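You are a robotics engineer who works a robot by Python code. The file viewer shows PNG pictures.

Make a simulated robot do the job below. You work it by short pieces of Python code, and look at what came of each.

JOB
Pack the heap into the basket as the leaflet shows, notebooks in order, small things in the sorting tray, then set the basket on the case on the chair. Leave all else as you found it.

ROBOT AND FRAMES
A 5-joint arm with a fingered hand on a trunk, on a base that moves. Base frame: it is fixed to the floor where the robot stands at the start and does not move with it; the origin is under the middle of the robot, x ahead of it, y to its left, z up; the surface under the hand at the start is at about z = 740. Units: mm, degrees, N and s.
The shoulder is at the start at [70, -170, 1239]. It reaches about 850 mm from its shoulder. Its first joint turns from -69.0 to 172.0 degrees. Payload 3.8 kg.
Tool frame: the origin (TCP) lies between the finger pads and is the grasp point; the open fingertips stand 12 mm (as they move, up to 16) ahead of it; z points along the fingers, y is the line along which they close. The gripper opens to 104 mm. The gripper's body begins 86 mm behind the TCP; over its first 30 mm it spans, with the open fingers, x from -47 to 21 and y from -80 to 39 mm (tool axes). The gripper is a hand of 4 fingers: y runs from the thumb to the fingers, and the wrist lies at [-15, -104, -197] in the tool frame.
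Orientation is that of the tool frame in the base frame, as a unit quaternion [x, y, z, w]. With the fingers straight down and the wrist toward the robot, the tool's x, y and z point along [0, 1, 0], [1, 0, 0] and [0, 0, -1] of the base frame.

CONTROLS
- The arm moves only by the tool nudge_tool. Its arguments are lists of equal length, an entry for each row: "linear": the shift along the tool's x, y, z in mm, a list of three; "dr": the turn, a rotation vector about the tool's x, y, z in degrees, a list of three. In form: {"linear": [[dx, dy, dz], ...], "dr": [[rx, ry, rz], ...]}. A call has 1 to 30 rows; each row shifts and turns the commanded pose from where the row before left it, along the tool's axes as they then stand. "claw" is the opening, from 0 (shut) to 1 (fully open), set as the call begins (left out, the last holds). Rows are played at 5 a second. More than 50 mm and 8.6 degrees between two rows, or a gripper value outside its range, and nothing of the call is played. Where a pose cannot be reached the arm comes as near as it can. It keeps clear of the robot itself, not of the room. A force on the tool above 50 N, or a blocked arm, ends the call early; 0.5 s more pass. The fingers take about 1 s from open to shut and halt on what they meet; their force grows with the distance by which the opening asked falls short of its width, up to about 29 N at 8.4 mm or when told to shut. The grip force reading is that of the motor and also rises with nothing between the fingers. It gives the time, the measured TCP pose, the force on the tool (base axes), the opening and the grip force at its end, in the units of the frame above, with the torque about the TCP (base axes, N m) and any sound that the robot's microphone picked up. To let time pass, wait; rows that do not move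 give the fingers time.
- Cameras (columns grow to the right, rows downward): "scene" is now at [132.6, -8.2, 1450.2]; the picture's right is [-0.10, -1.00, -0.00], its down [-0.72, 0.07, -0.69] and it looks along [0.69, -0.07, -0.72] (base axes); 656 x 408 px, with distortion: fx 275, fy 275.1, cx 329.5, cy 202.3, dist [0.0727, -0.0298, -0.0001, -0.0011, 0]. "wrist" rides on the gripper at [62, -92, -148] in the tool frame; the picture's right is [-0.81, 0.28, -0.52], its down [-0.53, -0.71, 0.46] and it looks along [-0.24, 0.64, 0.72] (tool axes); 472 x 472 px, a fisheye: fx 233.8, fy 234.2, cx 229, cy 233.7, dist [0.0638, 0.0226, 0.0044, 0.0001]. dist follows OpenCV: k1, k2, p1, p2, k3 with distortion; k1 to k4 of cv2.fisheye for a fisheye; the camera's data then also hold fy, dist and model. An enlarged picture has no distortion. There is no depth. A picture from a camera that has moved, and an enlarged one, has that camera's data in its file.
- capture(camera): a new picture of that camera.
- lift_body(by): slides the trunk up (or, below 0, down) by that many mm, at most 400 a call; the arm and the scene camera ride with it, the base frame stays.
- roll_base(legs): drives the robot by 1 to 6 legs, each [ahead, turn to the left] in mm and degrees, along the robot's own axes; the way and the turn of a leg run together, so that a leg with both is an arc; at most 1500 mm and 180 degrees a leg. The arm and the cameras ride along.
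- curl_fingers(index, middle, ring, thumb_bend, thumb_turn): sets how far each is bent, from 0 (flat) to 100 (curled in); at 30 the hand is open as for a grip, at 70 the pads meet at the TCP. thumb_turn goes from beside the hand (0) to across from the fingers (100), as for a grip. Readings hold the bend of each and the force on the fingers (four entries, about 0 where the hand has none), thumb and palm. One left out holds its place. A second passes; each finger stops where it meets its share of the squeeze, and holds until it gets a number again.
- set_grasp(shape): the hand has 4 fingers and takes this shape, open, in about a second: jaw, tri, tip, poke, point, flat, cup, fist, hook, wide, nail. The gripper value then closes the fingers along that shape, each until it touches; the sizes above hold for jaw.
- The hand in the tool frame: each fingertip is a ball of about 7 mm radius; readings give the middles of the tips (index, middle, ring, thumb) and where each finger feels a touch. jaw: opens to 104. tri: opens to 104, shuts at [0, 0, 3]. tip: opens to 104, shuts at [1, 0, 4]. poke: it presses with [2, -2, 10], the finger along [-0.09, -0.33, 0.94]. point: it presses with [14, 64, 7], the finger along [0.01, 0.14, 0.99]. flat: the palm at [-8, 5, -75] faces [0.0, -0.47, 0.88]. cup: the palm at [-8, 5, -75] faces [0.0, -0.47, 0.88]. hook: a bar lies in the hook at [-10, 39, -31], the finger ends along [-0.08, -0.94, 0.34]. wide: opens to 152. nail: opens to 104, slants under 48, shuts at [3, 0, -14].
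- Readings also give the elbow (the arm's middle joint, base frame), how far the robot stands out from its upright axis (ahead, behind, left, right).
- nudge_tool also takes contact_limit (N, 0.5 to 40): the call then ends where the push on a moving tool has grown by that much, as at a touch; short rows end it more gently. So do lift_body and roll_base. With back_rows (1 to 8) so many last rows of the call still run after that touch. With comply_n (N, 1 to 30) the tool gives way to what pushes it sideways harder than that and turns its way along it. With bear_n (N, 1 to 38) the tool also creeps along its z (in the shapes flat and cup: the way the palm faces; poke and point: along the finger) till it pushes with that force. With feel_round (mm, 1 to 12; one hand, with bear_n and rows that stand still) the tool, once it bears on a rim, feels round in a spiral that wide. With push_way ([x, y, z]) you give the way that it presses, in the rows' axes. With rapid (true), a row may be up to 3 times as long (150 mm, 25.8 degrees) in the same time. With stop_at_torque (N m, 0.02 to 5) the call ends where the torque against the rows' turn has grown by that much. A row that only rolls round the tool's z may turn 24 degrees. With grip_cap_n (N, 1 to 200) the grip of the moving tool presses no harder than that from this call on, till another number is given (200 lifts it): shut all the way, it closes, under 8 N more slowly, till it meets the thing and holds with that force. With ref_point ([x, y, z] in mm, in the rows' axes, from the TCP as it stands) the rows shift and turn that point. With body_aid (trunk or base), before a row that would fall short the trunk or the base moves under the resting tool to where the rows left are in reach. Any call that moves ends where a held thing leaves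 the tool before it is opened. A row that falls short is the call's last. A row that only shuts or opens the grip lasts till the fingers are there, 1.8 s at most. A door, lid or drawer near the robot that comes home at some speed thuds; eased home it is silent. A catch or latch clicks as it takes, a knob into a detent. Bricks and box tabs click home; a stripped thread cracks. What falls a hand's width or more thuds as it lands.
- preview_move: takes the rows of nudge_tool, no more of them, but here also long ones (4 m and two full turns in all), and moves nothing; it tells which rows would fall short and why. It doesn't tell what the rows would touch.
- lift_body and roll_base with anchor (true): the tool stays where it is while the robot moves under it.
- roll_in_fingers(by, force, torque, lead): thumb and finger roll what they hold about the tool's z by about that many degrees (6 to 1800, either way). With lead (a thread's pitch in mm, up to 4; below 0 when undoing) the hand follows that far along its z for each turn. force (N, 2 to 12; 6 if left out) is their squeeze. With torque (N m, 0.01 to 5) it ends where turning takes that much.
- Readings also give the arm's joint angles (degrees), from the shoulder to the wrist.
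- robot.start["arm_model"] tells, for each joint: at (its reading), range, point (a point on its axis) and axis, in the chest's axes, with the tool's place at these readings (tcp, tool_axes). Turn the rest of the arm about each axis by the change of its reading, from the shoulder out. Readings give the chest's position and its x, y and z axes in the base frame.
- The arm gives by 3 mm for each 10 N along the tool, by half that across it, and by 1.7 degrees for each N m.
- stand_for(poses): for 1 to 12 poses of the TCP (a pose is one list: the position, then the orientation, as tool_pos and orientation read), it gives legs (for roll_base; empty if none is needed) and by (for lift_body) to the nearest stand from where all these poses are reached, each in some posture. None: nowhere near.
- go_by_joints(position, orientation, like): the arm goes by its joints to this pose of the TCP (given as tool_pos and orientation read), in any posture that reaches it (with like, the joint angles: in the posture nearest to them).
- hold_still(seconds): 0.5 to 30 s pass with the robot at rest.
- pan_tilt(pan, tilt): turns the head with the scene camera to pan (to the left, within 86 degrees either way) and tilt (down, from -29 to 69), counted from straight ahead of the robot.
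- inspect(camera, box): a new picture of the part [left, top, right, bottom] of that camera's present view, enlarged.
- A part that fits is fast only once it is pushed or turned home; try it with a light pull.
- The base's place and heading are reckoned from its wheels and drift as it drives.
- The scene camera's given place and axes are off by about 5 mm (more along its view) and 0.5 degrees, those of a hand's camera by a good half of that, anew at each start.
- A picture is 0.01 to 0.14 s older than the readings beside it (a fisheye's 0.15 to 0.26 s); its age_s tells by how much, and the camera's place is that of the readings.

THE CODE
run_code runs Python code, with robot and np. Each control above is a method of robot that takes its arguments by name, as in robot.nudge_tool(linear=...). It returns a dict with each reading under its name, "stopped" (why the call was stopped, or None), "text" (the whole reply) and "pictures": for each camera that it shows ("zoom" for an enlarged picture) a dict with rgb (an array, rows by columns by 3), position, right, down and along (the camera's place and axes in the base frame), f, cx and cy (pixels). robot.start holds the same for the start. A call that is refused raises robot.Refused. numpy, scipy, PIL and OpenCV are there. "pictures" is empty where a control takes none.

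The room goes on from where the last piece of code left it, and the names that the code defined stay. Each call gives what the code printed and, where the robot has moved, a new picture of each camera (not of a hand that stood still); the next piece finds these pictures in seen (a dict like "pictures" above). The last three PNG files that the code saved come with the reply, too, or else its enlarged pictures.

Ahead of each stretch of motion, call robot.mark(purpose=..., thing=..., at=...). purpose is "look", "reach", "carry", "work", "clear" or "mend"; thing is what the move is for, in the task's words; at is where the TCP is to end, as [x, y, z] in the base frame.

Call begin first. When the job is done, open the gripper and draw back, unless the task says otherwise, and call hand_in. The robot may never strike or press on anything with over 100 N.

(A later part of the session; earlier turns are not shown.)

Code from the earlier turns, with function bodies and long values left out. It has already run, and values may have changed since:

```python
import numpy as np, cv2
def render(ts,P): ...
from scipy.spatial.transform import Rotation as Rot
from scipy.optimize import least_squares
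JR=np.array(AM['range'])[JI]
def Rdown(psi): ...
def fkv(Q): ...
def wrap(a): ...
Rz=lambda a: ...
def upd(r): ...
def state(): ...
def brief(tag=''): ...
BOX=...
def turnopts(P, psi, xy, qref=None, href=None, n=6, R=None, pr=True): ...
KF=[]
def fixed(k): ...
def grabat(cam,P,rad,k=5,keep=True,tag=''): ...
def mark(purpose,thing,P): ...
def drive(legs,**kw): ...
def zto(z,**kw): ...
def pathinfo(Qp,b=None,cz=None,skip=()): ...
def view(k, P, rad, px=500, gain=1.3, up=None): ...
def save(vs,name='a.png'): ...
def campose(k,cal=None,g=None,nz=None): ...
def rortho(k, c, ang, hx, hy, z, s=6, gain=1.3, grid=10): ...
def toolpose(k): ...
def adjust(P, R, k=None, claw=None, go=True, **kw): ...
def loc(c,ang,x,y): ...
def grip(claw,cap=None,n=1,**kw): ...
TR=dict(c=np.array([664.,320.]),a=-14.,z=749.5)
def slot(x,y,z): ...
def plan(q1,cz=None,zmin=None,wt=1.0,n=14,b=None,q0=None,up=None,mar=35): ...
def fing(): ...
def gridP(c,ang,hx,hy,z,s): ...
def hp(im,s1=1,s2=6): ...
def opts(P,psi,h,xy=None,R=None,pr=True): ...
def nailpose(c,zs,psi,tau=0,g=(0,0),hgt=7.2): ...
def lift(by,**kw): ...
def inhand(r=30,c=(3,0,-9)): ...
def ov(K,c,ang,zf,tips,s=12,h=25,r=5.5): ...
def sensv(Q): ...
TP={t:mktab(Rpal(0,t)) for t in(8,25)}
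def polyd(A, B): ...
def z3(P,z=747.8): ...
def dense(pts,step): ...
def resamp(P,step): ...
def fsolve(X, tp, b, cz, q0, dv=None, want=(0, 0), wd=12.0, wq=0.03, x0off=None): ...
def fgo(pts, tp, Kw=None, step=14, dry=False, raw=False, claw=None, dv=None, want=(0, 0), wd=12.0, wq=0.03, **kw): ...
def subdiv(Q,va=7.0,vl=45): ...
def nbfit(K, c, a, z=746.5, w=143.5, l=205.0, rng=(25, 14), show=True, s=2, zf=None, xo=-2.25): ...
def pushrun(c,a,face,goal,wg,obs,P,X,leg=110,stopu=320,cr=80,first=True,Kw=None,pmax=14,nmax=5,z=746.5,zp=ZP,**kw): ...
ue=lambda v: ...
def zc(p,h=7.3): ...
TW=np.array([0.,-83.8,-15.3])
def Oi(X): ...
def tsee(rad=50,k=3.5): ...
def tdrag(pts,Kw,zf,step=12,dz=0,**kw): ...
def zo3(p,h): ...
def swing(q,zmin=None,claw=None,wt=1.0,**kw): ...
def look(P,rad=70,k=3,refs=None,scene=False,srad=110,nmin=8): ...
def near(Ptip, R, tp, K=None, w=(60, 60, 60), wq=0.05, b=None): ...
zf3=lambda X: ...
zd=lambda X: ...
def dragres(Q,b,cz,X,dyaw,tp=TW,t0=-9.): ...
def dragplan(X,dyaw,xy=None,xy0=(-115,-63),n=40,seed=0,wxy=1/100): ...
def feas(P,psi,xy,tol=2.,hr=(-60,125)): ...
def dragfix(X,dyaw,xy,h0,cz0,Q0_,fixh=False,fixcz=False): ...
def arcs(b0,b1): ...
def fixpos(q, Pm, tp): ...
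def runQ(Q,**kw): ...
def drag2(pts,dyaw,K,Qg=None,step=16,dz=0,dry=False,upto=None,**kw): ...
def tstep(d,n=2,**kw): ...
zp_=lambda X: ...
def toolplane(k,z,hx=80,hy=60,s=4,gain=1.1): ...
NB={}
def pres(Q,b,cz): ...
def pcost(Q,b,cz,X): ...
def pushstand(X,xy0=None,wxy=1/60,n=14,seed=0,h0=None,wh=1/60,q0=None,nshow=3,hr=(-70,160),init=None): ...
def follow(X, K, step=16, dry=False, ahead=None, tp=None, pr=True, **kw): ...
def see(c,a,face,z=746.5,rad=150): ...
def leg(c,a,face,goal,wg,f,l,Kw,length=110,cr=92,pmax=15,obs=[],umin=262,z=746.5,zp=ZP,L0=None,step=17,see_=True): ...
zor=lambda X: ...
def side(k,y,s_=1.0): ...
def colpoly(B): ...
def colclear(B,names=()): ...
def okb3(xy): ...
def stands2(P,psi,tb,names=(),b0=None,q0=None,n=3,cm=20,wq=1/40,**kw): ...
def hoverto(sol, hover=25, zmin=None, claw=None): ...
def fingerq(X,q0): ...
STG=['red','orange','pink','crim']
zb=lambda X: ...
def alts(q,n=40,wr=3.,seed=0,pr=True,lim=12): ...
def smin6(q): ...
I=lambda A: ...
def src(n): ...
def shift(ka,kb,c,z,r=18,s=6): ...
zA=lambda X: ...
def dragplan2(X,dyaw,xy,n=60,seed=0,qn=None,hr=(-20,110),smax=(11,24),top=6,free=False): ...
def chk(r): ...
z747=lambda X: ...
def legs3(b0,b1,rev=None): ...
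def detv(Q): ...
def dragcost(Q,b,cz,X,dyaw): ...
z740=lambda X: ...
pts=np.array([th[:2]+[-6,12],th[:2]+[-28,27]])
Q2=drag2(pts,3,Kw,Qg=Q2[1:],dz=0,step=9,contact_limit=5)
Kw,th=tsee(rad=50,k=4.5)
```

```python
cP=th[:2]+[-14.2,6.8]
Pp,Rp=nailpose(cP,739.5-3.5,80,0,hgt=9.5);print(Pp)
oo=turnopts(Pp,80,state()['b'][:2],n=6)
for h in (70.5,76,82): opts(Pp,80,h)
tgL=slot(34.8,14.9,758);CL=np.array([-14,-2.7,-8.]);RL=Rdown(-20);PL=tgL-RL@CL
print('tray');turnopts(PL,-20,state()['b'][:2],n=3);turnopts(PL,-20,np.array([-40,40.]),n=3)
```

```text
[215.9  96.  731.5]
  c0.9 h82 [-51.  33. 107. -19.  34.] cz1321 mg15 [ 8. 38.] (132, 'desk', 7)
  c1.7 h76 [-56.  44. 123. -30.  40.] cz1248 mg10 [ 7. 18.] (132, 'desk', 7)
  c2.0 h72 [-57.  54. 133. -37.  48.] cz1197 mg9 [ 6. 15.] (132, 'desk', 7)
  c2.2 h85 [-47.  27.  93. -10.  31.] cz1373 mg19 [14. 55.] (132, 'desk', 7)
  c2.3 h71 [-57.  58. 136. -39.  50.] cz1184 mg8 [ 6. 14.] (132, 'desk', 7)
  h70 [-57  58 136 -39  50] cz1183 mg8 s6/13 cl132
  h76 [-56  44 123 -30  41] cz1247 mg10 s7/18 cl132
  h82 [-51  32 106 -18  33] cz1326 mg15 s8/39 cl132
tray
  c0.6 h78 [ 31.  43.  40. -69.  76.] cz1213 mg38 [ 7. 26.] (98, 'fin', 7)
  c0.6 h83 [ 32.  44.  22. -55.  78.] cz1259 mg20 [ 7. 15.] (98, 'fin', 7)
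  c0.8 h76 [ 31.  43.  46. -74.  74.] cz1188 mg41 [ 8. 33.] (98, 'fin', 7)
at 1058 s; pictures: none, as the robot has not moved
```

```python
mark('reach','large paper clip',Pp)
chk(lift(42))
upd(robot.set_grasp(shape='nail'));HELD=[]
o=opts(Pp,80,state()['b'][2])[0]
chk(swing(o['q'],zmin=790,claw=0.18));brief()
chk(zto(755));brief();fing()
NP2=[[3,9.5,-8],[2.5,-10.5,-8]]
Kw=look(np.r_[cP,740],rad=40,k=5)
save([ov(Kw,cP,0,z740,NP2,s=12,h=32,r=1)],'a.png')
```

```text
h71 [-57  58 135 -39  50] cz1185 mg9 s6/13 cl132
rows 6 z 795..813 tilt max 24 clear (53, 'desk', 11)
 stop: None p [217.   95.3 795.4] yaw 80.1 z [-0.1  0.1] b [-118.6  -36.1   70.5] cz 1250.3 q [-57.   57.4 134.8 -37.8  49.6] F [-0.3, -0.6, -0.5] w 21.9 gf 2.4 
 stop: None p [217.   95.6 753.4] yaw 80.2 z [-0.1 -0. ] b [-118.7  -36.1   70.5] cz 1208.1 q [-57.1  57.8 135.1 -38.1  50. ] F [0.1, -0.4, -0.3] w 19.5 gf 0.1 
  ff [0.0, 0.0, 0.0, 0.0, 0.1, 0.0] touch None tips [2.3, 17.6, -14.1] [1.2, -16.3, -14.8]
look [0, 0, 0] G [1.78, -4.75, 0.39] nz [0. 0. 0.] tool [216.7  95.7 754.7] 80.2
tip local [ 2.2 10.1] bottom rel 16.15040304944307
tip local [-0.7 -9.7] bottom rel 16.112314500350408
at 1063 s; pictures: scene, wrist, a.png
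```

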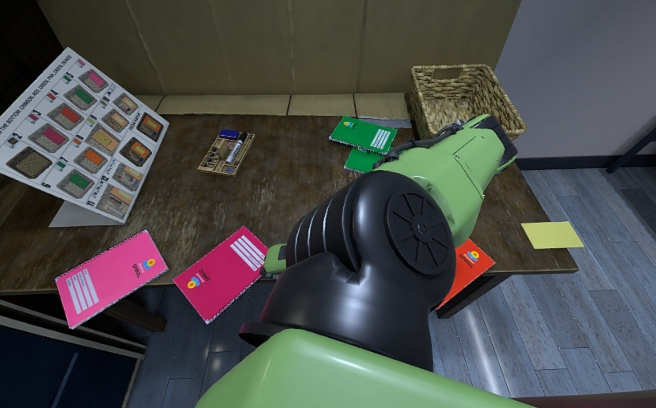

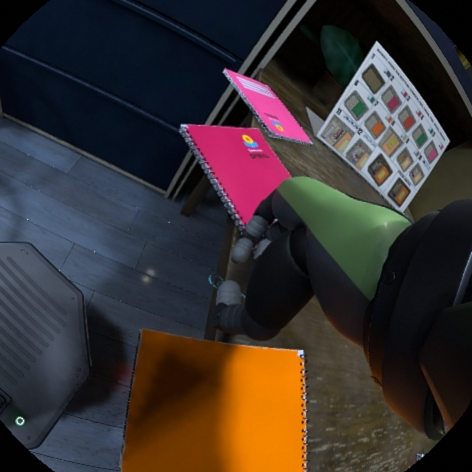

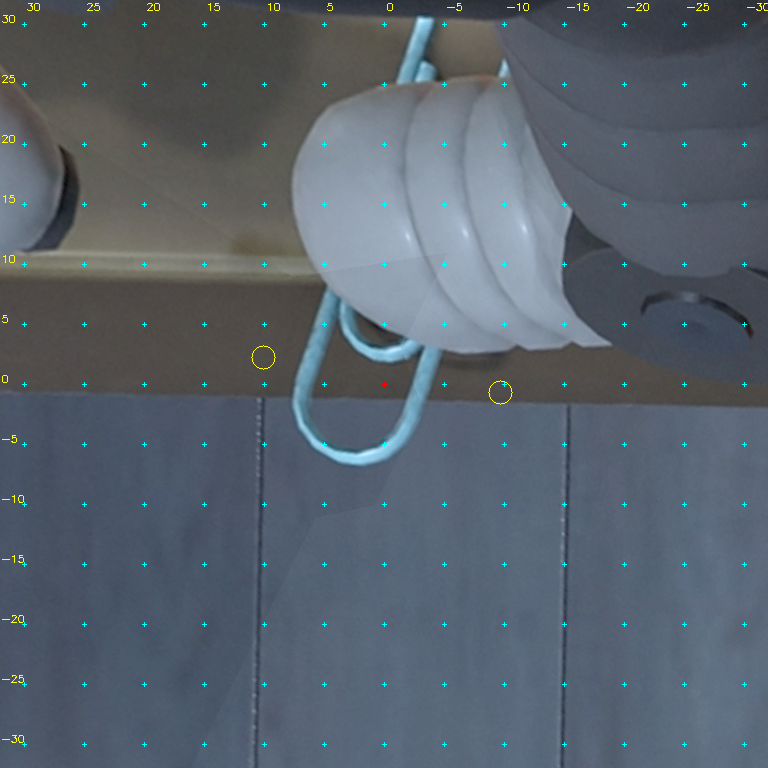

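```python
z=(toolpose(Kw)[0][2]+state()['p'][2])/2
lift(731.6-z,contact_limit=2.2);brief();fing()
Kw=look(np.r_[cP,740],rad=40,k=5)
save([ov(Kw,cP,0,z740,NP2,s=12,h=32,r=1)],'a.png')
```

```text
stop: the force on the tool changed by as much as was asked; the commanded pose is now the measured one p [217.5  95.2 732. ] yaw 80.1 z [-0.1  0.2] b [-118.4  -37.3   70.5] cz 1186.6 q [-56.9  57.4 134.9 -37.9  49.7] F [-0.8, -1.4, 2.3] w 18.5 gf 0.0 
  ff [1.7, 0.1, 0.1, 0.1, 0.1, 0.1] touch [[-1.2, 20.0, -7.5], None, None, None] tips [3.4, 16.2, -14.4] [1.2, -16.3, -14.8]
look [0, 0, 0] G [1.78, -4.75, 0.39] nz [0. 0. 0.] tool [217.5  95.9 731.8] 80.1
tip local [ 3.1 10.3] bottom rel -6.722805035516217
tip local [ 0.1 -9.5] bottom rel -6.826238727458872
at 1066 s; pictures: scene, wrist, a.png
```

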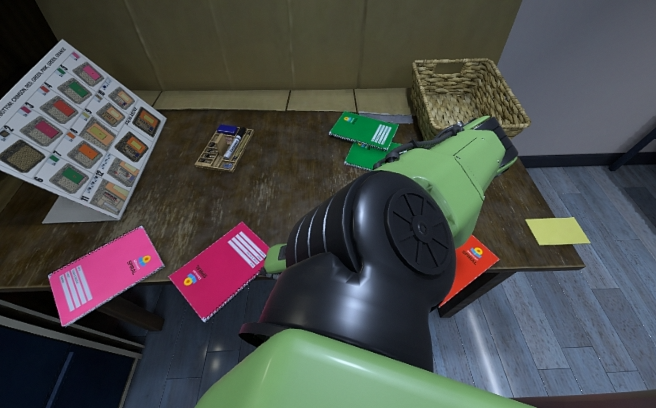

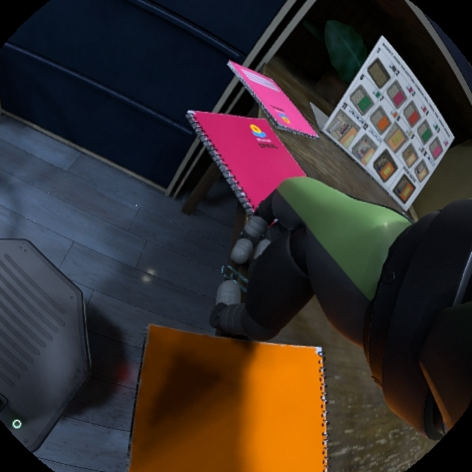

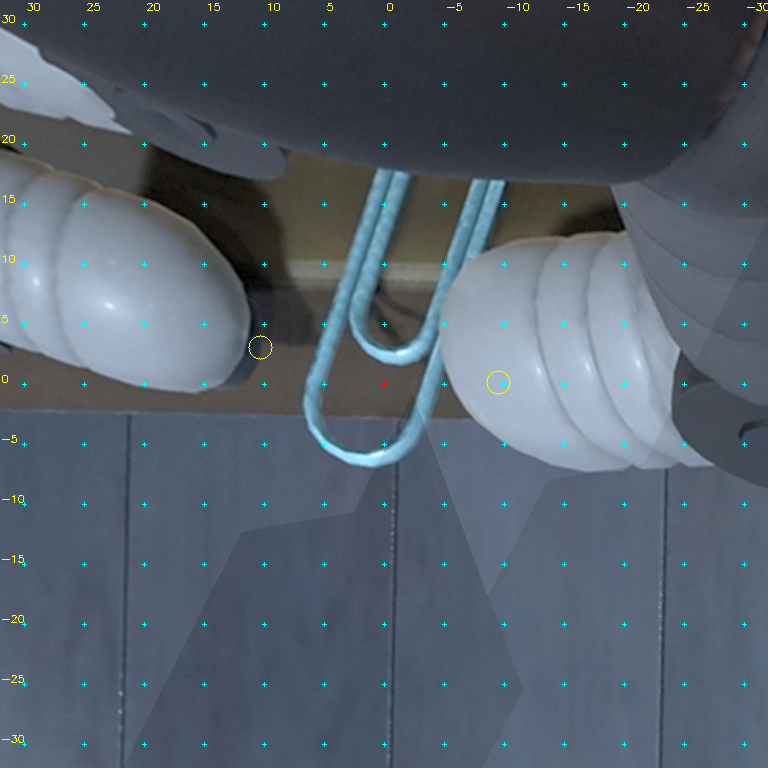

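```python
grip(0,cap=2.4,n=7);brief();fing()
Kw=look(np.r_[cP,740],rad=40,k=5)
save([ov(Kw,cP,0,z740,NP2,s=12,h=32,r=1)],'a.png')
```

```text
stop: None p [217.8  94.9 731.7] yaw 80.1 z [-0.1  0.1] b [-118.4  -37.2   70.5] cz 1186.6 q [-57.   57.5 134.9 -37.8  49.7] F [0.2, 0.8, -1.5] w 3.3 gf 2.1 
  ff [3.8, 0.0, 0.0, 0.1, 2.7, 0.0] touch [[3.1, 1.9, -7.6], None, None, [2.2, -7.7, -8.3]] tips [3.3, 6.7, -13.1] [2.2, -12.8, -14.4]
look [0, 0, 0] G [1.78, -4.75, 0.39] nz [0. 0. 0.] tool [217.7  95.7 731.5] 80.1
tip local [ 3.2 10. ] bottom rel -7.063033351339186
tip local [ 0.3 -9.8] bottom rel -7.138585876093657
at 1068 s; pictures: scene, wrist, a.png
```

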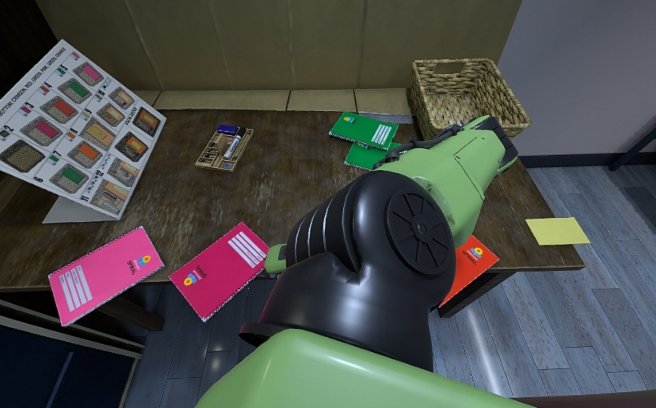

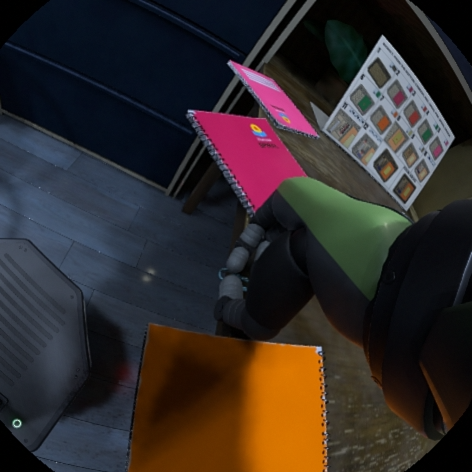

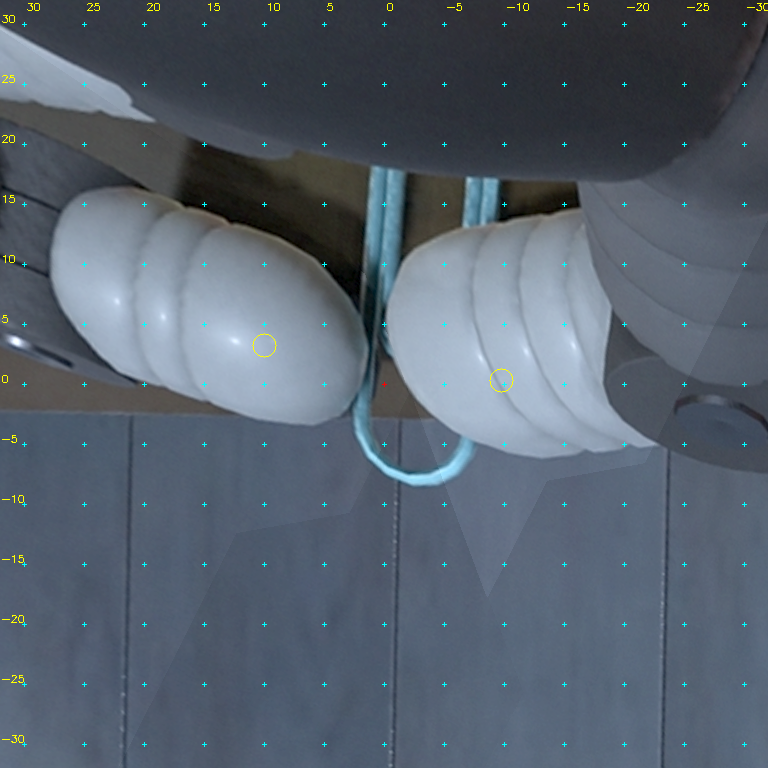

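```python
CL=np.array([-13,-3.5,-8.]);PL=tgL-RL@CL
mark('carry','large paper clip',PL)
b1=np.array([-40,40,78.]);o=opts(PL,-20,78,xy=b1[:2])[0]
chk(lift(28));fing()
W=plan(o['q'],zmin=762,wt=2.5);pathinfo(W);p_,R_,_=fkv(W);s=state();print(np.round((p_@Rz(s['b'][2]).T+[s['b'][0],s['b'][1],s['cz']])[::3]))
```

```text
h78 [ 31  43  38 -67  76] cz1220 mg36 s7/24 cl150
  ff [3.9, 0.0, 0.0, 0.0, 2.7, 0.1] touch [[3.3, 2.4, -9.3], None, None, [2.3, -8.4, -7.4]] tips [3.3, 6.7, -13.1] [2.2, -12.8, -14.4]
rows 23 z 745..778 tilt max 4 clear (8, 'desk', 11)
[[235. 106. 761.]
 [286. 134. 765.]
 [340. 159. 765.]
 [398. 182. 762.]
 [459. 202. 764.]
 [526. 211. 773.]
 [590. 202. 777.]
 [641. 179. 763.]]
at 1069 s; pictures: scene, wrist
```

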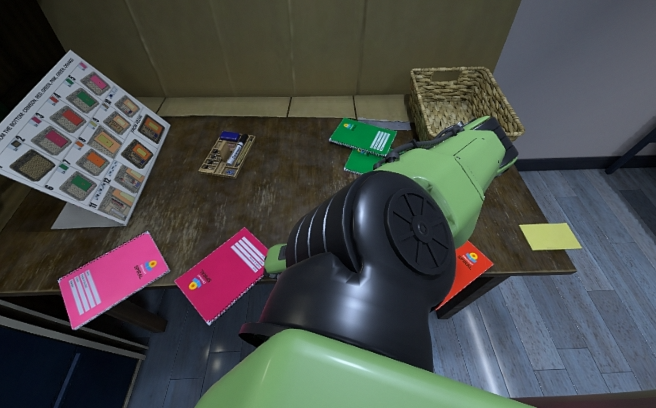

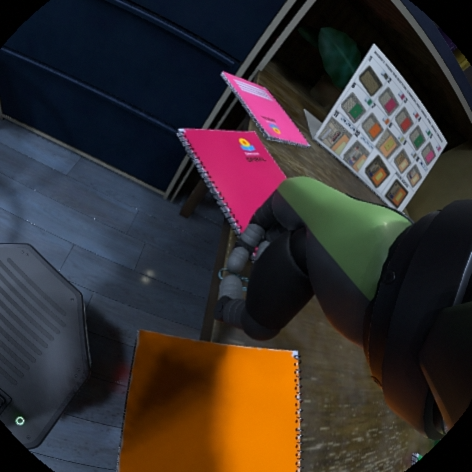

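```python
chk(lift(25))
chk(swing(o['q'],zmin=772,wt=2.5,vl=30,va=5));brief();fing()
chk(zto(818));fing()
chk(drive(legs3(state()['b'],b1)));brief();fing()
Kw,Ks=look(tgL,rad=60,k=4,scene=True,srad=520,nmin=25);pt,Rt=toolpose(Kw);print('clip',Rz(-TR['a'])@(pt+Rt@CL-np.r_[tgL[:2],0]))
save([rortho(Kw,tgL[:2],TR['a'],45,45,749.5,s=6,grid=5),cv2.resize(inhand(30,(-5,-3,-10))['rgb'],(540,540))],'a.png')
```

```text
rows 25 z 768..784 tilt max 3 clear (31, 'desk', 11)
 stop: None p [663.4 159.7 769.5] yaw -27.4 z [0.2 0.2] b [-118.4  -36.3   70.5] cz 1238.3 q [ 30.9  42.9  37.9 -66.5  76. ] F [0.1, 0.2, -0.7] w 3.2 gf 2.3 
  ff [4.3, 0.0, 0.1, 0.0, 2.4, 0.0] touch [[2.7, 1.5, -8.1], None, None, [2.1, -8.1, -7.4]] tips [3.3, 6.7, -13.1] [2.6, -11.4, -15.1]
  ff [4.3, 0.1, 0.0, 0.0, 2.4, 0.0] touch [[2.7, 2.0, -8.0], None, None, [1.6, -7.9, -7.9]] tips [3.3, 6.7, -13.1] [2.6, -11.4, -15.1]
legs [[0.0, -25.7], [109.7, 0.0], [0.0, 33.1]]
 stop: None p [705.1 342.9 816.5] yaw -19.5 z [0.  0.2] b [-40.5  41.5  78.5] cz 1288.5 q [ 30.9  42.9  38.  -66.7  76. ] F [-0.6, 0.2, -0.4] w 3.1 gf 2.8 
  ff [4.5, 0.0, 0.0, 0.0, 2.0, 0.0] touch [[2.4, 2.4, -8.2], None, None, [1.5, -7.4, -7.8]] tips [3.3, 6.7, -13.1] [2.6, -11.4, -15.1]
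look [0, 104, 0, 393, 0, 239] G [2.6, -1.41, 0.9] nz [0. 0. 0.] tool [703.1 352.9 816.9] -19.0
clip [ -7.7  15.9 824.8]
at 1081 s; pictures: scene, wrist, a.png
```

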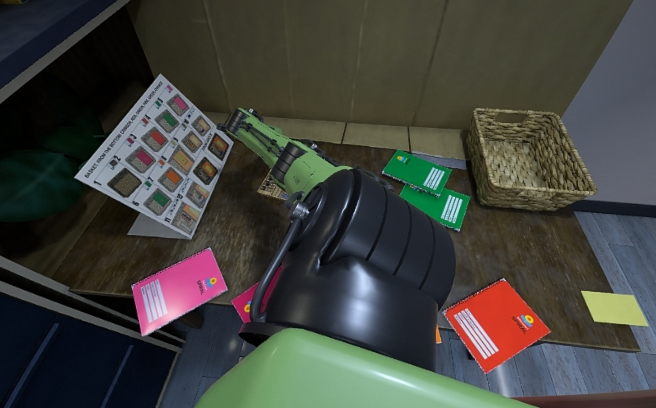

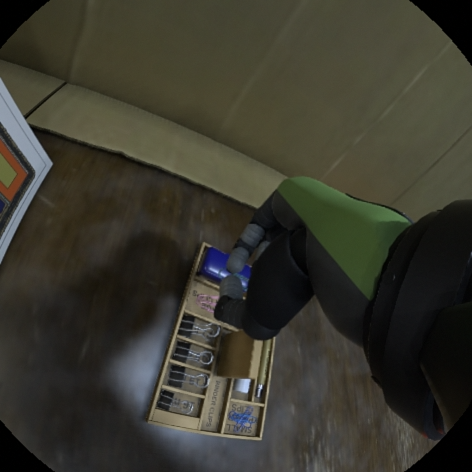

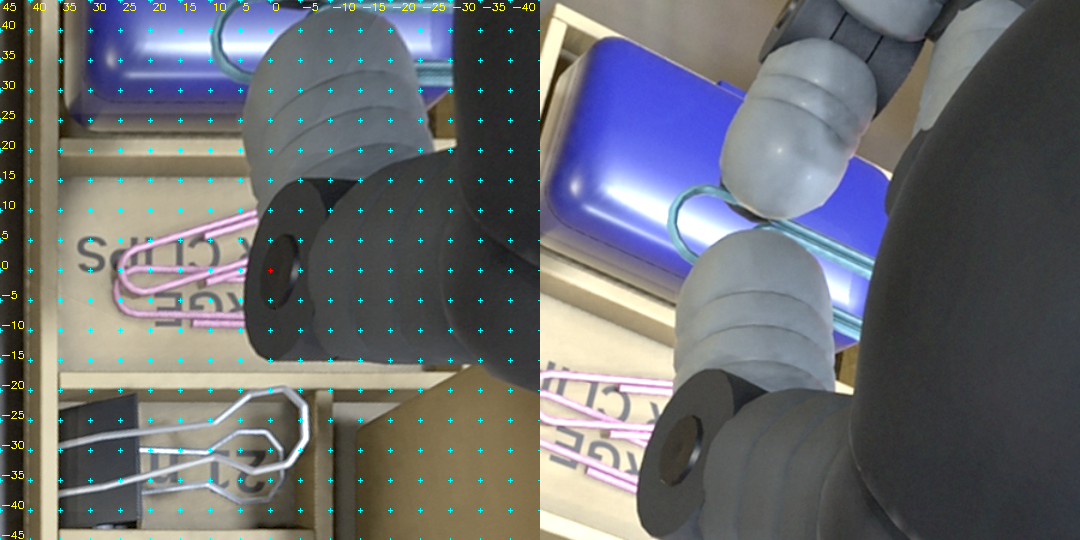

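```python
tg2=np.r_[loc(tgL,TR['a'],2.0,2.5),760]
adjust(np.r_[(tg2-Rt@CL)[:2],pt[2]],Rt,Kw);fing()
chk(zto(775));lift(752-state()['p'][2],contact_limit=2.2);brief();fing()
Kw=look(tgL,rad=50,k=4.5);pt,Rt=toolpose(Kw);print('clip',Rz(-TR['a'])@(pt+Rt@CL-np.r_[tgL[:2],0]))
save([rortho(Kw,tgL[:2],TR['a'],45,45,749.5,s=8,grid=5)],'a.png')
```

```text
adjust [  6.3 -15.3   0.2] rot [0. 0. 0.] dq [ 0.2  0.1 -5.2  5.  -0.1] dz -17.9 e 0.00
rows 2 z 801..819 tilt max 0 clear (11, 'fin', 11)
  ff [4.5, 0.0, 0.1, 0.1, 2.0, 0.0] touch [[3.3, 3.1, -8.5], None, None, [1.4, -7.5, -8.1]] tips [3.3, 6.7, -13.1] [2.6, -11.4, -15.1]
 stop: the force on the tool changed by as much as was asked; the commanded pose is now the measured one p [708.5 338.3 752.2] yaw -19.0 z [0.2 0. ] b [-39.6  45.1  79. ] cz 1239.4 q [ 30.7  43.   33.5 -62.1  76. ] F [0.5, 0.0, 0.7] w 3.1 gf 2.8 
  ff [5.2, 0.0, 0.0, 0.0, 2.5, 0.0] touch [[2.6, 1.8, -8.0], None, None, [1.3, -6.8, -7.9]] tips [3.3, 6.7, -13.1] [2.6, -11.4, -15.1]
look [0, 0, 0] G [2.6, -1.41, 0.9] nz [0. 0. 0.] tool [709.1 336.1 751.3] -19.0
clip [  2.    0.9 759.3]
at 1085 s; pictures: scene, wrist, a.png
```

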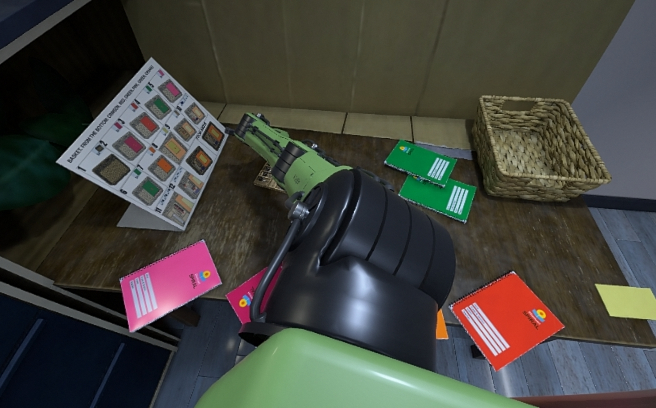

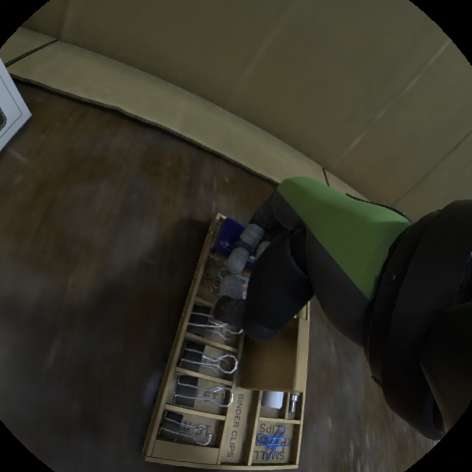

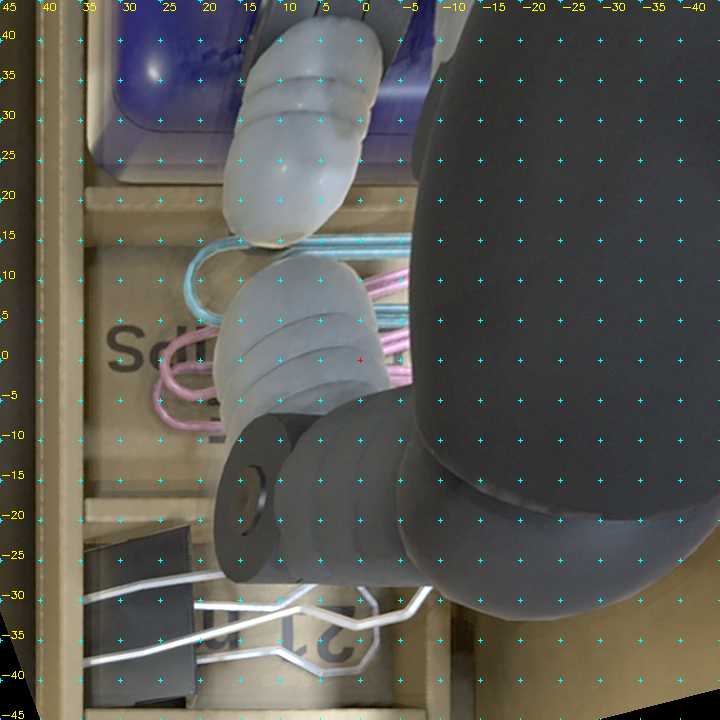

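```python
mark('clear','large paper clip',state()['p']+[0,0,90])
grip(0.125,n=3);fing()
chk(lift(95));brief()
Kw=look(np.r_[TR['c'],745],rad=100,k=4)
save([rortho(Kw,TR['c'],TR['a'],110,75,749.5,s=4,grid=10)],'a.png')
```

```text
ff [2.3, 0.0, 0.0, 0.0, 0.0, 0.0] touch [[0.2, 30.6, -14.8], None, None, None] tips [2.8, 13.2, -12.8] [2.2, -15.2, -14.4]
 stop: None p [708.5 336.3 845.5] yaw -19.0 z [-0.1  0.1] b [-39.4  44.9  79. ] cz 1335.7 q [ 30.9  42.9  33.  -61.8  76. ] F [0.6, 0.1, 0.6] w 13.5 gf 0.1 
look [31, 35, 28] G [1.62, -1.53, 0.85] nz [-0.6 -0.2  1. ] tool [708.8 336.3 845.9] -19.1
at 1089 s; pictures: scene, wrist, a.png
```

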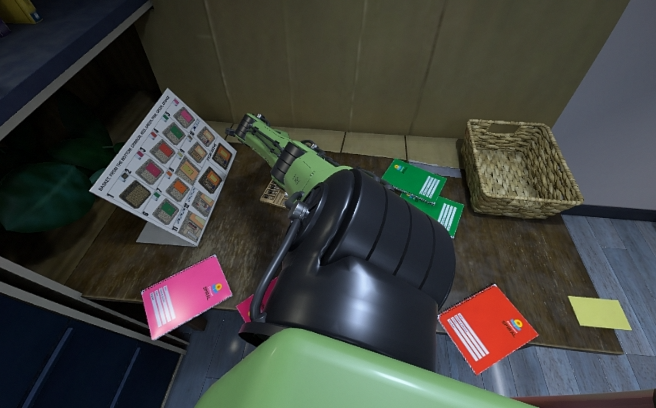

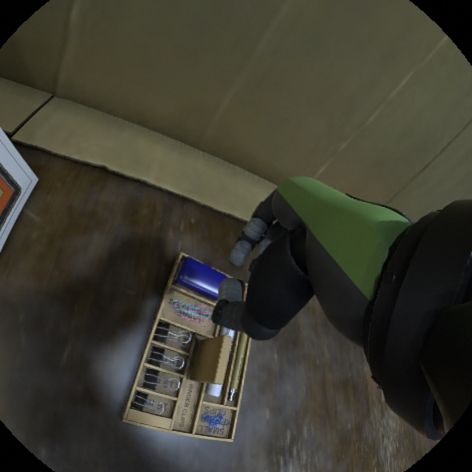

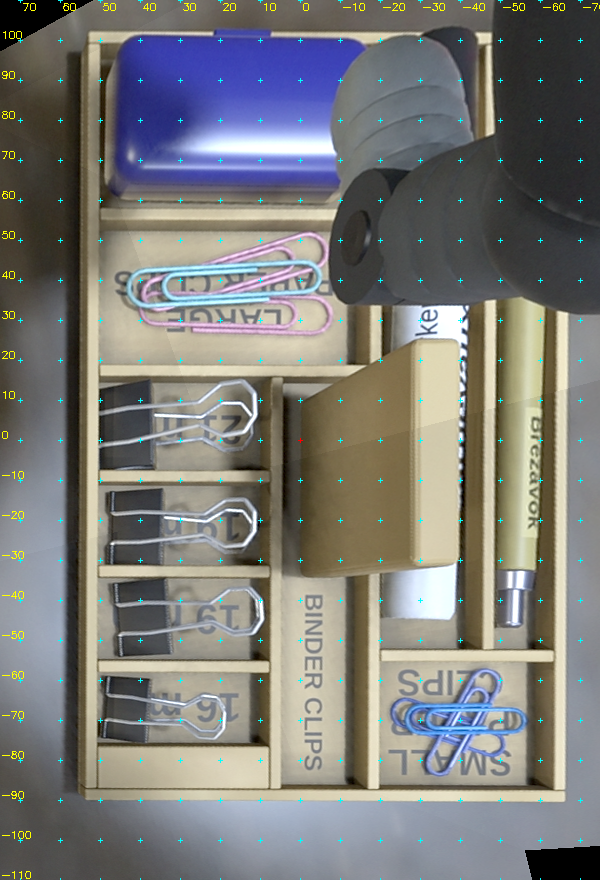

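```python
Kb=grabat('scene',[745,-452,820],230,5.5,tag='s')
KL=list(KF.values()) if isinstance(KF,dict) else KF
print([(k['i'],np.round(campose(k)[0]).astype(int).tolist()) for k in KL if k['cam']=='scene'][-16:])
save([view(Kb,[745,-452,820],260,1000,1.2)],'a.png')
save([rortho(Kb,(745,-452),-3,220,180,880,s=2.2,grid=20),rortho(Kb,(745,-452),-3,220,180,748,s=2.2,grid=20)],'b.png')
```

```text
[(196, [71, 62, 1597]), (198, [71, 61, 1596]), (202, [71, 62, 1676]), (204, [46, 113, 1487]), (212, [47, 114, 1514]), (214, [70, 65, 1426]), (216, [70, 65, 1426]), (226, [70, 29, 1562]), (232, [52, 105, 1557]), (233, [52, 105, 1557]), (236, [70, 61, 1598]), (252, [48, 110, 1619]), (255, [48, 111, 1647]), (257, [-30, 10, 1647]), (271, [41, 101, 1485]), (274, [40, 101, 1531])]
at 1089 s; pictures: a.png, b.png
```

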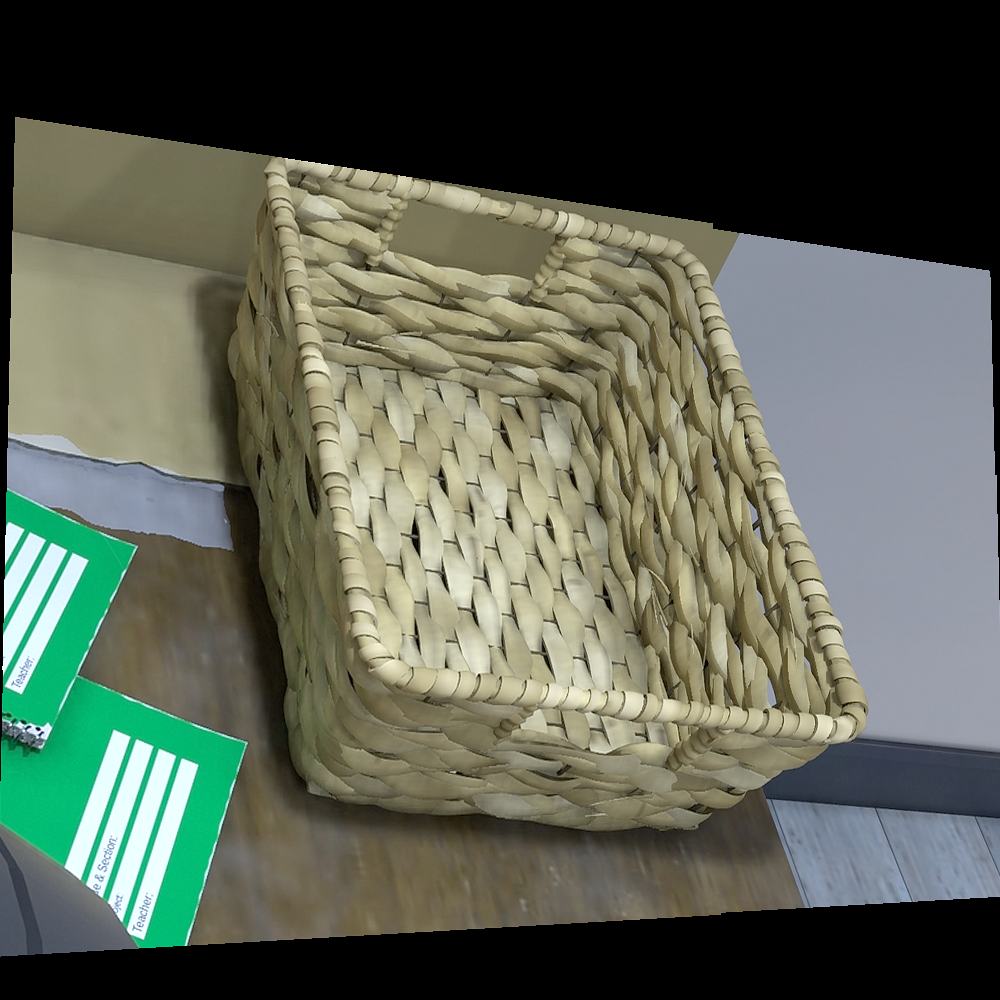

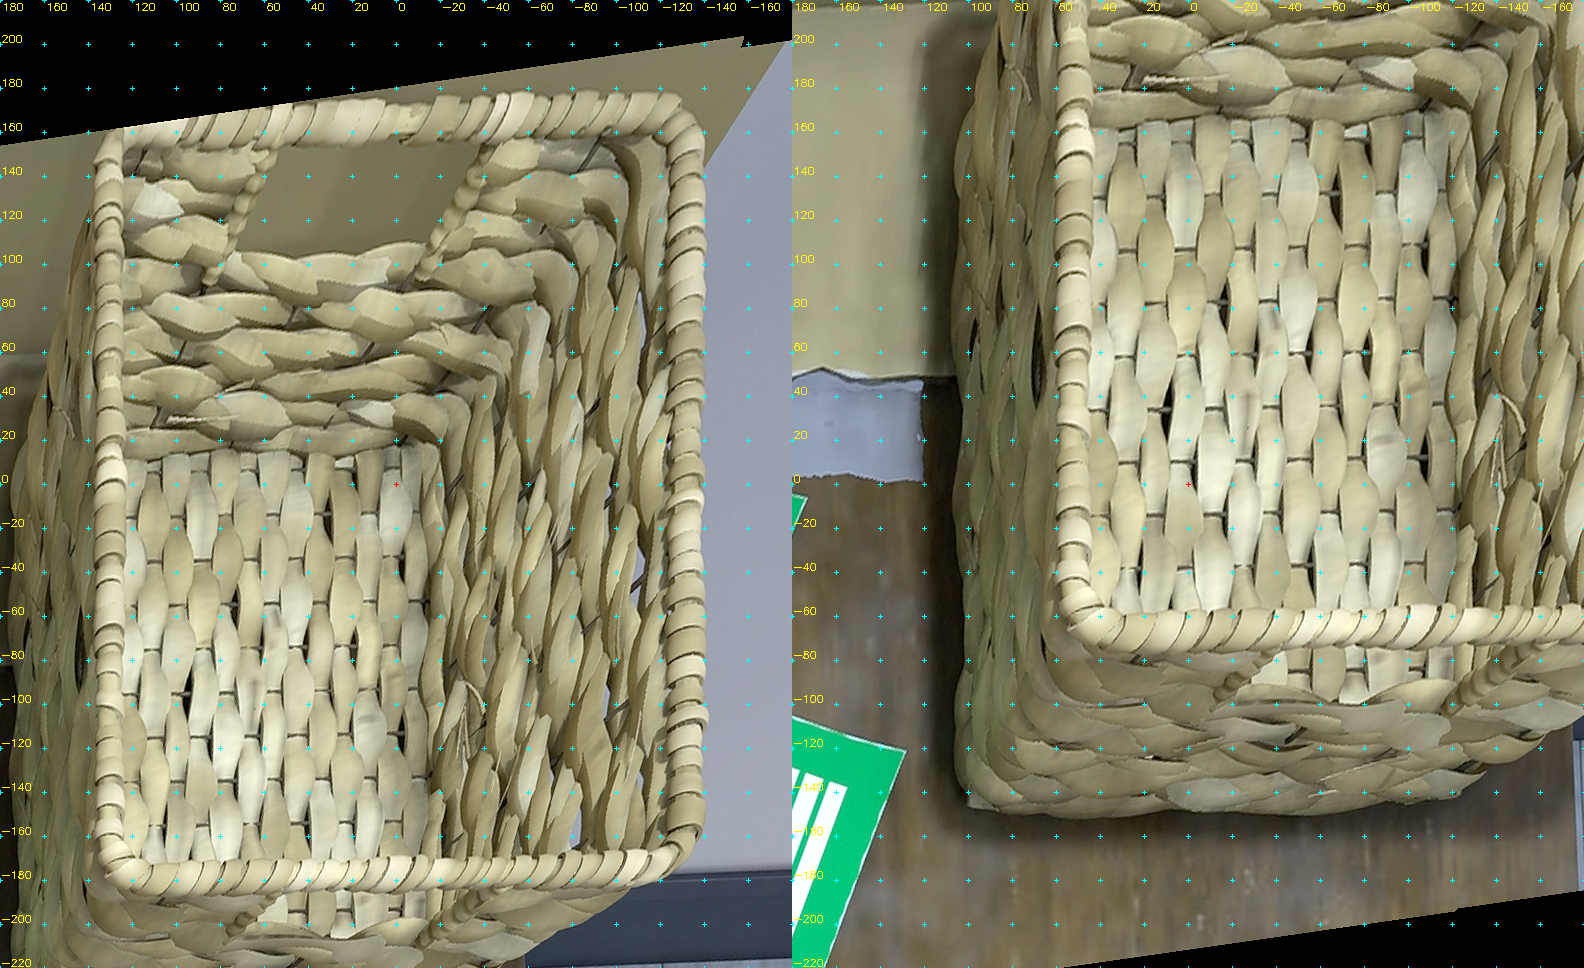

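```python
def hgt2(ka,kb,c,z0,z1,r=14,s=2.):
    # c is a point seen in ka at height (z0+z1)/2; search along ka's ray
    pa=campose(ka)[0];c=np.r_[c[:2],c[2]];fa,fb=fixed(ka),fixed(kb);zs=np.arange(z0,z1,1.);sc=[];Ps=[]
    for z in zs:
        p=pa+(c-pa)*(z-pa[2])/(c[2]-pa[2]);P=gridP(p[:2],0,r,r,z,s);a=hp(render(fa,P));b=hp(render(fb,P));sc.append((a*b).sum()/np.sqrt((a*a).sum()*(b*b).sum()+1e-6));Ps.append(p)
    sc=np.array(sc);i=sc.argmax();return np.round(Ps[i],1),round(float(sc[i]),2)
print([(k['i'],np.round(campose(k)[0]).astype(int).tolist()) for k in KL if k['cam']=='scene'][:30])
B0=(745,-452)
for name,xy_,z,zr in (('near',(-177,0),880,(860,910)),('nearL',(-172,120),880,(860,910)),('nearR',(-165,-125),880,(860,910)),('right',(0,-131),880,(860,910)),('far',(166,-20),880,(860,910)),('left',(0,130),880,(860,910)),('floor1',(100,-40),748,(738,780)),('floor2',(0,-50),748,(738,780)),('floor3',(130,-80),748,(738,780))):
    c=np.r_[loc(B0,-3,*xy_),z]
    print(name,[ (np.round(Rz(3)@(hgt2(Kb,KF[j],c,*zr,r=9 if z>800 else 20)[0]-[745,-452,0])).astype(int).tolist(),hgt2(Kb,KF[j],c,*zr,r=9 if z>800 else 20)[1]) for j in (0,26,226,257)])
```

```text
[(0, [125, 36, 1447]), (2, [32, 67, 1420]), (3, [-47, 58, 1420]), (6, [68, 89, 1436]), (8, [68, 89, 1322]), (10, [81, 79, 1521]), (13, [81, 78, 1432]), (16, [110, 25, 1520]), (19, [104, 45, 1287]), (22, [103, 45, 1292]), (25, [78, 75, 1559]), (26, [145, 184, 1559]), (28, [145, 184, 1178]), (30, [145, 184, 1237]), (35, [152, 161, 1449]), (37, [144, 185, 1222]), (39, [145, 185, 1261]), (42, [145, 185, 1227]), (100, [138, 199, 1572]), (103, [137, 166, 1551]), (107, [127, 205, 1599]), (112, [-25, 26, 1594]), (124, [5, 4, 1523]), (134, [20, 123, 1487]), (137, [21, 100, 1478]), (139, [39, 71, 1518]), (144, [20, 10, 1466]), (146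, [55, 62, 1483]), (148, [-41, 54, 1641]), (164, [-83, 107, 1588])]
near [([-160, -16, 860], 0.49), ([-160, -16, 860], 0.77), ([-176, -1, 879], 0.42), ([-170, -6, 872], 0.56)]
nearL [([-155, 108, 860], 0.4), ([-155, 108, 860], 0.75), ([-155, 108, 860], 0.19), ([-176, 123, 885], 0.04)]
nearR [([-148, -145, 860], 0.43), ([-148, -145, 860], 0.76), ([-150, -142, 863], 0.34), ([-155, -137, 868], 0.29)]
right [([-31, -103, 908], 0.19), ([23, -151, 860], 0.81), ([20, -149, 862], 0.28), ([15, -144, 867], 0.32)]
far [([126, 4, 909], 0.76), ([189, -34, 863], 0.7), ([194, -36, 860], 0.29), ([166, -20, 880], 0.39)]
left [([22, 118, 860], 0.05), ([21, 119, 861], 0.95), ([19, 120, 863], 0.42), ([-29, 145, 906], 0.16)]
floor1 [([111, -47, 738], -0.05), ([109, -46, 740], 0.8), ([89, -33, 758], 0.42), ([94, -36, 754], 0.38)]
floor2 [([-4, -47, 752], 0.55), ([8, -56, 740], 0.83), ([-5, -46, 753], 0.62), ([-3, -48, 751], 0.63)]
floor3 [([141, -88, 738], -0.04), ([135, -84, 743], 0.85), ([121, -74, 756], 0.71), ([123, -75, 754], 0.72)]
at 1089 s; pictures: none, as the robot has not moved
```

```python
print(TP.keys());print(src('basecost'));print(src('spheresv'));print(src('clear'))
def pinchpt(name,edge,off=0,depth=30):
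    c,a=NB[name];n=a if edge=='sp' else a+180;psi=wrap(n+180)
    return np.r_[loc(c,psi,-74+depth,off),743.2],psi
Pc,psc=pinchpt('crim','sp',25);print(Pc,psc)
print('crim');S=stands2(Pc,psc,TP[8],STG,b0=(-122,-284,91),n=4)
bas0=BOX.pop('basket')
for ax in (0,6,12,18,24):
    print('lay',ax);stands2(np.array([615,-455,790.]),ax,TP[25],['red','orange','pink'],b0=S[0]['b'],q0=S[0]['q'],n=2)
BOX['basket']=bas0
```

```text
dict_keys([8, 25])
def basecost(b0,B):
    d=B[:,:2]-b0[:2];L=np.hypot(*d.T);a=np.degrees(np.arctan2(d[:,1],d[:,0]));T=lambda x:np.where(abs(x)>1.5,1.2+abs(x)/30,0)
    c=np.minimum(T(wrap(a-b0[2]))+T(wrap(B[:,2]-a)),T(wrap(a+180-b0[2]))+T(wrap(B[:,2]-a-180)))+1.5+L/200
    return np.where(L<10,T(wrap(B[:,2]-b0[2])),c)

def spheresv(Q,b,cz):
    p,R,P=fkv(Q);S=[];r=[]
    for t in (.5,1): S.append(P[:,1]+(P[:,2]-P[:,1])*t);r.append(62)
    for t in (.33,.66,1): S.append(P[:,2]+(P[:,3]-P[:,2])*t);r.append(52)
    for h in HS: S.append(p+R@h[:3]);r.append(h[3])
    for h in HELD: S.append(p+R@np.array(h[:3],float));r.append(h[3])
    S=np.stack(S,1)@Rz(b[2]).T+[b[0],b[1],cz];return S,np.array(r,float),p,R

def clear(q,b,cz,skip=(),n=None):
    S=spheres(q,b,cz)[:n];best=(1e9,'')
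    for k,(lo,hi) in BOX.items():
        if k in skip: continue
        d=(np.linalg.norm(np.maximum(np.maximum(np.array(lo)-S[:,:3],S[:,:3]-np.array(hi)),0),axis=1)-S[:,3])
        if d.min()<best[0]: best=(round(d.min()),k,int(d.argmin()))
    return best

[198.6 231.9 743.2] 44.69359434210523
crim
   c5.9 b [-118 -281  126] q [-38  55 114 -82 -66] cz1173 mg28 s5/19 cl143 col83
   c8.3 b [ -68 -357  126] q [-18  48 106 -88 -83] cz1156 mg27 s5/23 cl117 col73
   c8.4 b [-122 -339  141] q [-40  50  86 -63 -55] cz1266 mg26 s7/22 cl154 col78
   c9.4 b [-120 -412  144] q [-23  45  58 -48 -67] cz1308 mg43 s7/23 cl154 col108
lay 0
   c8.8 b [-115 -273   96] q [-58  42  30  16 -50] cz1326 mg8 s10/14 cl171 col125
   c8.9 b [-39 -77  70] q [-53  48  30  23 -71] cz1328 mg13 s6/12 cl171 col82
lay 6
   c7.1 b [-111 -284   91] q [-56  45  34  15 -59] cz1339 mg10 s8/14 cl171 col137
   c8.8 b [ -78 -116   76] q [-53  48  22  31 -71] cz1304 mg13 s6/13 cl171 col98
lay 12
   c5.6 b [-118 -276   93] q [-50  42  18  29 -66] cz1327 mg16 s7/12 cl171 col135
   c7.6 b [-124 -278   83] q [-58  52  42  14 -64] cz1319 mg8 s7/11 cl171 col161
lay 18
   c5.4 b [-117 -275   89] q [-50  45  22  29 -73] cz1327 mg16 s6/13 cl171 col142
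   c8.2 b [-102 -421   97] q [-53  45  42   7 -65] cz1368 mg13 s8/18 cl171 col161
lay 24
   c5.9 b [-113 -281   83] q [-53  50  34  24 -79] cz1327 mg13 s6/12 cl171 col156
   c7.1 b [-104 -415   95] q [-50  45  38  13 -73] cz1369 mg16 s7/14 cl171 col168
at 1089 s; pictures: none, as the robot has not moved
```

```python
def gres(Q,b,cz,tp):
    p,R,_=fkv(Q);C=Rz(b[2]);return (p+R@np.array(tp,float))@C.T+[b[0],b[1],cz],C@R
def gcost(Q,b,cz,X,Rs,tp,w,sg,wp=2.,mg=10):
    W,R=gres(Q,b,cz,tp);e=np.degrees(Rot.from_matrix(np.array(Rs).transpose(0,2,1)@R).as_rotvec())
    o=[((W-X)*wp).ravel(),(e*w).ravel(),np.maximum(0,mg-np.minimum(Q-JR[:,0],JR[:,1]-Q)).ravel()/3,np.diff(Q,axis=0).ravel()/25]
    if sg: o.append(np.maximum(0,5-sg*detv(Q))*1.2)
    return np.concatenate(o)
def gplan(X,Rs,tp,xy,h0,cz0,Q0_,w=(.2,.2,.2),sg=None,fixh=False,fixcz=False,fixxy=True,pr=True,wp=2.,extra=None):
    X=np.array(X,float);N=len(X);Q0_=np.atleast_2d(Q0_);Qi=np.array([np.interp(np.linspace(0,1,N),np.linspace(0,1,len(Q0_)),Q0_[:,j]) for j in range(5)]).T
    if sg is None: sg=np.sign(detv(Qi).mean())
    x0=np.r_[xy,h0,cz0,Qi.ravel()];w=np.array(w,float)
    def f(x):
        Q=x[4:].reshape(N,5)
        return np.r_[gcost(Q,x[:3],x[3],X,Rs,tp,w,sg,wp),(x[:2]-xy)*(20 if fixxy else .02),(x[2]-h0)*(30 if fixh else .02),(x[3]-cz0)*(10 if fixcz else .001),max(0,x[3]-1400)/5,[] if extra is None else extra(Q,x[:3],x[3])]
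    s_=least_squares(f,x0,max_nfev=60,x_scale=np.r_[5,5,1,5,np.ones(N*5)]);x=s_.x;Q=x[4:].reshape(N,5);W,R=gres(Q,x[:3],x[3],tp);e=np.degrees(Rot.from_matrix(np.array(Rs).transpose(0,2,1)@R).as_rotvec());d=detv(Q)
    if pr: print('c%.1f b'%s_.cost,np.round(x[:3],1),'cz%.0f'%x[3],'q0',np.round(Q[0]),'q1',np.round(Q[-1]),'err %.1f'%abs(W-X).max(),'rot0',np.round(e[0]),'rot1',np.round(e[-1]),'max',np.round(abs(e).max(0)),'det %.0f..%.0f'%(d.min(),d.max()),'s%.0f/%.0f'%(sensv(Q)[0].max(),sensv(Q)[1].max()))
    return dict(b=x[:3],cz=x[3],Q=Q,c=s_.cost,e=e)
XY1=np.array([-118.,-280.])
TF=np.array([-10,52,0.]);Xp=np.c_[np.linspace([580,-443],[401,-505],5),np.full(5,843.)];Rs=[Rdown(a) for a in np.linspace(-3,14,5)]
Pm=Xp[2]-Rs[2]@TF;oo=turnopts(Pm,5.5,XY1,n=8)
sols=[gplan(Xp,Rs,TF,XY1,o['b'][2],o['cz'],o['q']) for o in oo[:6]]
```

```text
c1.3 h42 [-52.  72. 102. -34. 102.] cz1344 mg14 [ 9. 16.] (214, 'basket', 7)
  c1.8 h46 [-47.  62.  95. -31.  93.] cz1382 mg19 [12. 34.] (214, 'basket', 7)
  c2.8 h37 [-57.  89. 109. -38. 115.] cz1300 mg9 [9. 7.] (214, 'basket', 7)
  c2.9 h47 [-42.  53.  87. -27.  85.] cz1419 mg24 [17. 62.] (214, 'basket', 7)
  c3.4 h33 [-59.  99. 112. -38. 122.] cz1278 mg7 [9. 4.] (214, 'basket', 7)
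  c3.5 h32 [-59. 101. 112. -38. 124.] cz1275 mg7 [9. 5.] (214, 'basket', 7)
  c3.8 h103 [165. 143.  89. -96. -76.] cz1252 mg4 [ 7. 43.] (190, 'desk', 3)
  c3.8 h16 [-61. 139. 115. -35. 148.] cz1210 mg5 [ 9. 21.] (214, 'basket', 7)
c11.6 b [-118.  -280.    46.5] cz1402 q0 [-26.  49.  71. -12.  81.] q1 [-59.  62. 103. -38.  92.] err 0.0 rot0 [-9. 10. -8.] rot1 [10. -7.  5.] max [10. 10.  8.] det -9..-5 s15/54
c11.6 b [-118.  -280.    46.5] cz1402 q0 [-26.  49.  71. -12.  81.] q1 [-59.  62. 103. -38.  92.] err 0.0 rot0 [-9. 10. -8.] rot1 [10. -7.  5.] max [10. 10.  8.] det -9..-5 s15/54
c12.4 b [-118.  -280.    21.3] cz1206 q0 [-63. 140.  98. -18. 160.] q1 [-52.  98. 135. -63. 104.] err 0.0 rot0 [ 2.  6. -5.] rot1 [ -5. -10.   8.] max [ 6. 10.  8.] det -15..-5 s16/25
c11.6 b [-118.  -280.    46.5] cz1402 q0 [-26.  49.  71. -12.  81.] q1 [-59.  62. 103. -38.  92.] err 0.0 rot0 [-9. 10. -8.] rot1 [10. -7.  5.] max [10. 10.  8.] det -9..-5 s15/54
c12.4 b [-118.  -280.    21.3] cz1206 q0 [-63. 140.  98. -18. 160.] q1 [-52.  98. 135. -63. 104.] err 0.0 rot0 [ 2.  6. -5.] rot1 [ -5. -10.   8.] max [ 6. 10.  8.] det -15..-5 s16/25
c12.4 b [-118.  -280.    21.3] cz1206 q0 [-63. 140.  98. -18. 160.] q1 [-52.  98. 135. -63. 104.] err 0.0 rot0 [ 2.  6. -5.] rot1 [ -5. -10.   8.] max [ 6. 10.  8.] det -15..-5 s16/25
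at 1089 s; pictures: none, as the robot has not moved
```

```python
sol=sols[0];HELD=[[0,62,-2,12],[-25,62,-4,12],[0,-60,0,12]]
mark('reach','basket',Xp[0]-Rs[0]@TF+[15,0,0])
chk(lift(1482-state()['cz']))
upd(robot.set_grasp(shape='jaw'))
chk(swing(sol['Q'][0],zmin=920));brief()
chk(drive(legs3(state()['b'],sol['b'])));brief()
Kw,Ks=look([600,-445,870],rad=110,k=3,scene=True,srad=520,nmin=25);brief()
```

```text
rows 10 z 914..994 tilt max 14 clear (128, 'fin', 11)
 stop: None p [587.3 256.7 911.9] yaw 36.2 z [ 1.9 13.3] b [-41.   43.2  78.9] cz 1480.7 q [-25.7  49.3  70.4 -11.6  80.8] F [0.0, -0.3, 0.0] w 95.3 gf 0.1 
legs [[0.0, -2.3], [-332.2, 0.0], [0.0, -30.1]]
 stop: None p [ 528.6 -429.5  912.3] yaw 3.6 z [ 8.9 10.2] b [-115.4 -271.4   46.4] cz 1479.8 q [-25.5  49.1  70.3 -11.6  80.6] F [0.2, 0.1, 0.3] w 95.3 gf 0.0 
look [79, 307, 51, 32, 0, 100] G [-0.3, -2.24, 1.27] nz [-0.2 -0.2  0.8] tool [ 528.8 -426.5  912.1] 4.2
 stop: None p [ 529.8 -426.4  912.3] yaw 4.1 z [ 8.8 10.3] b [-115.3 -273.    46.8] cz 1479.8 q [-25.5  49.1  70.3 -11.6  80.6] F [0.2, 0.1, 0.3] w 95.3 gf 0.0
at 1108 s; pictures: scene, wrist, 2871_zoom.png, 2872_zoom.png, 2873_zoom.png
```

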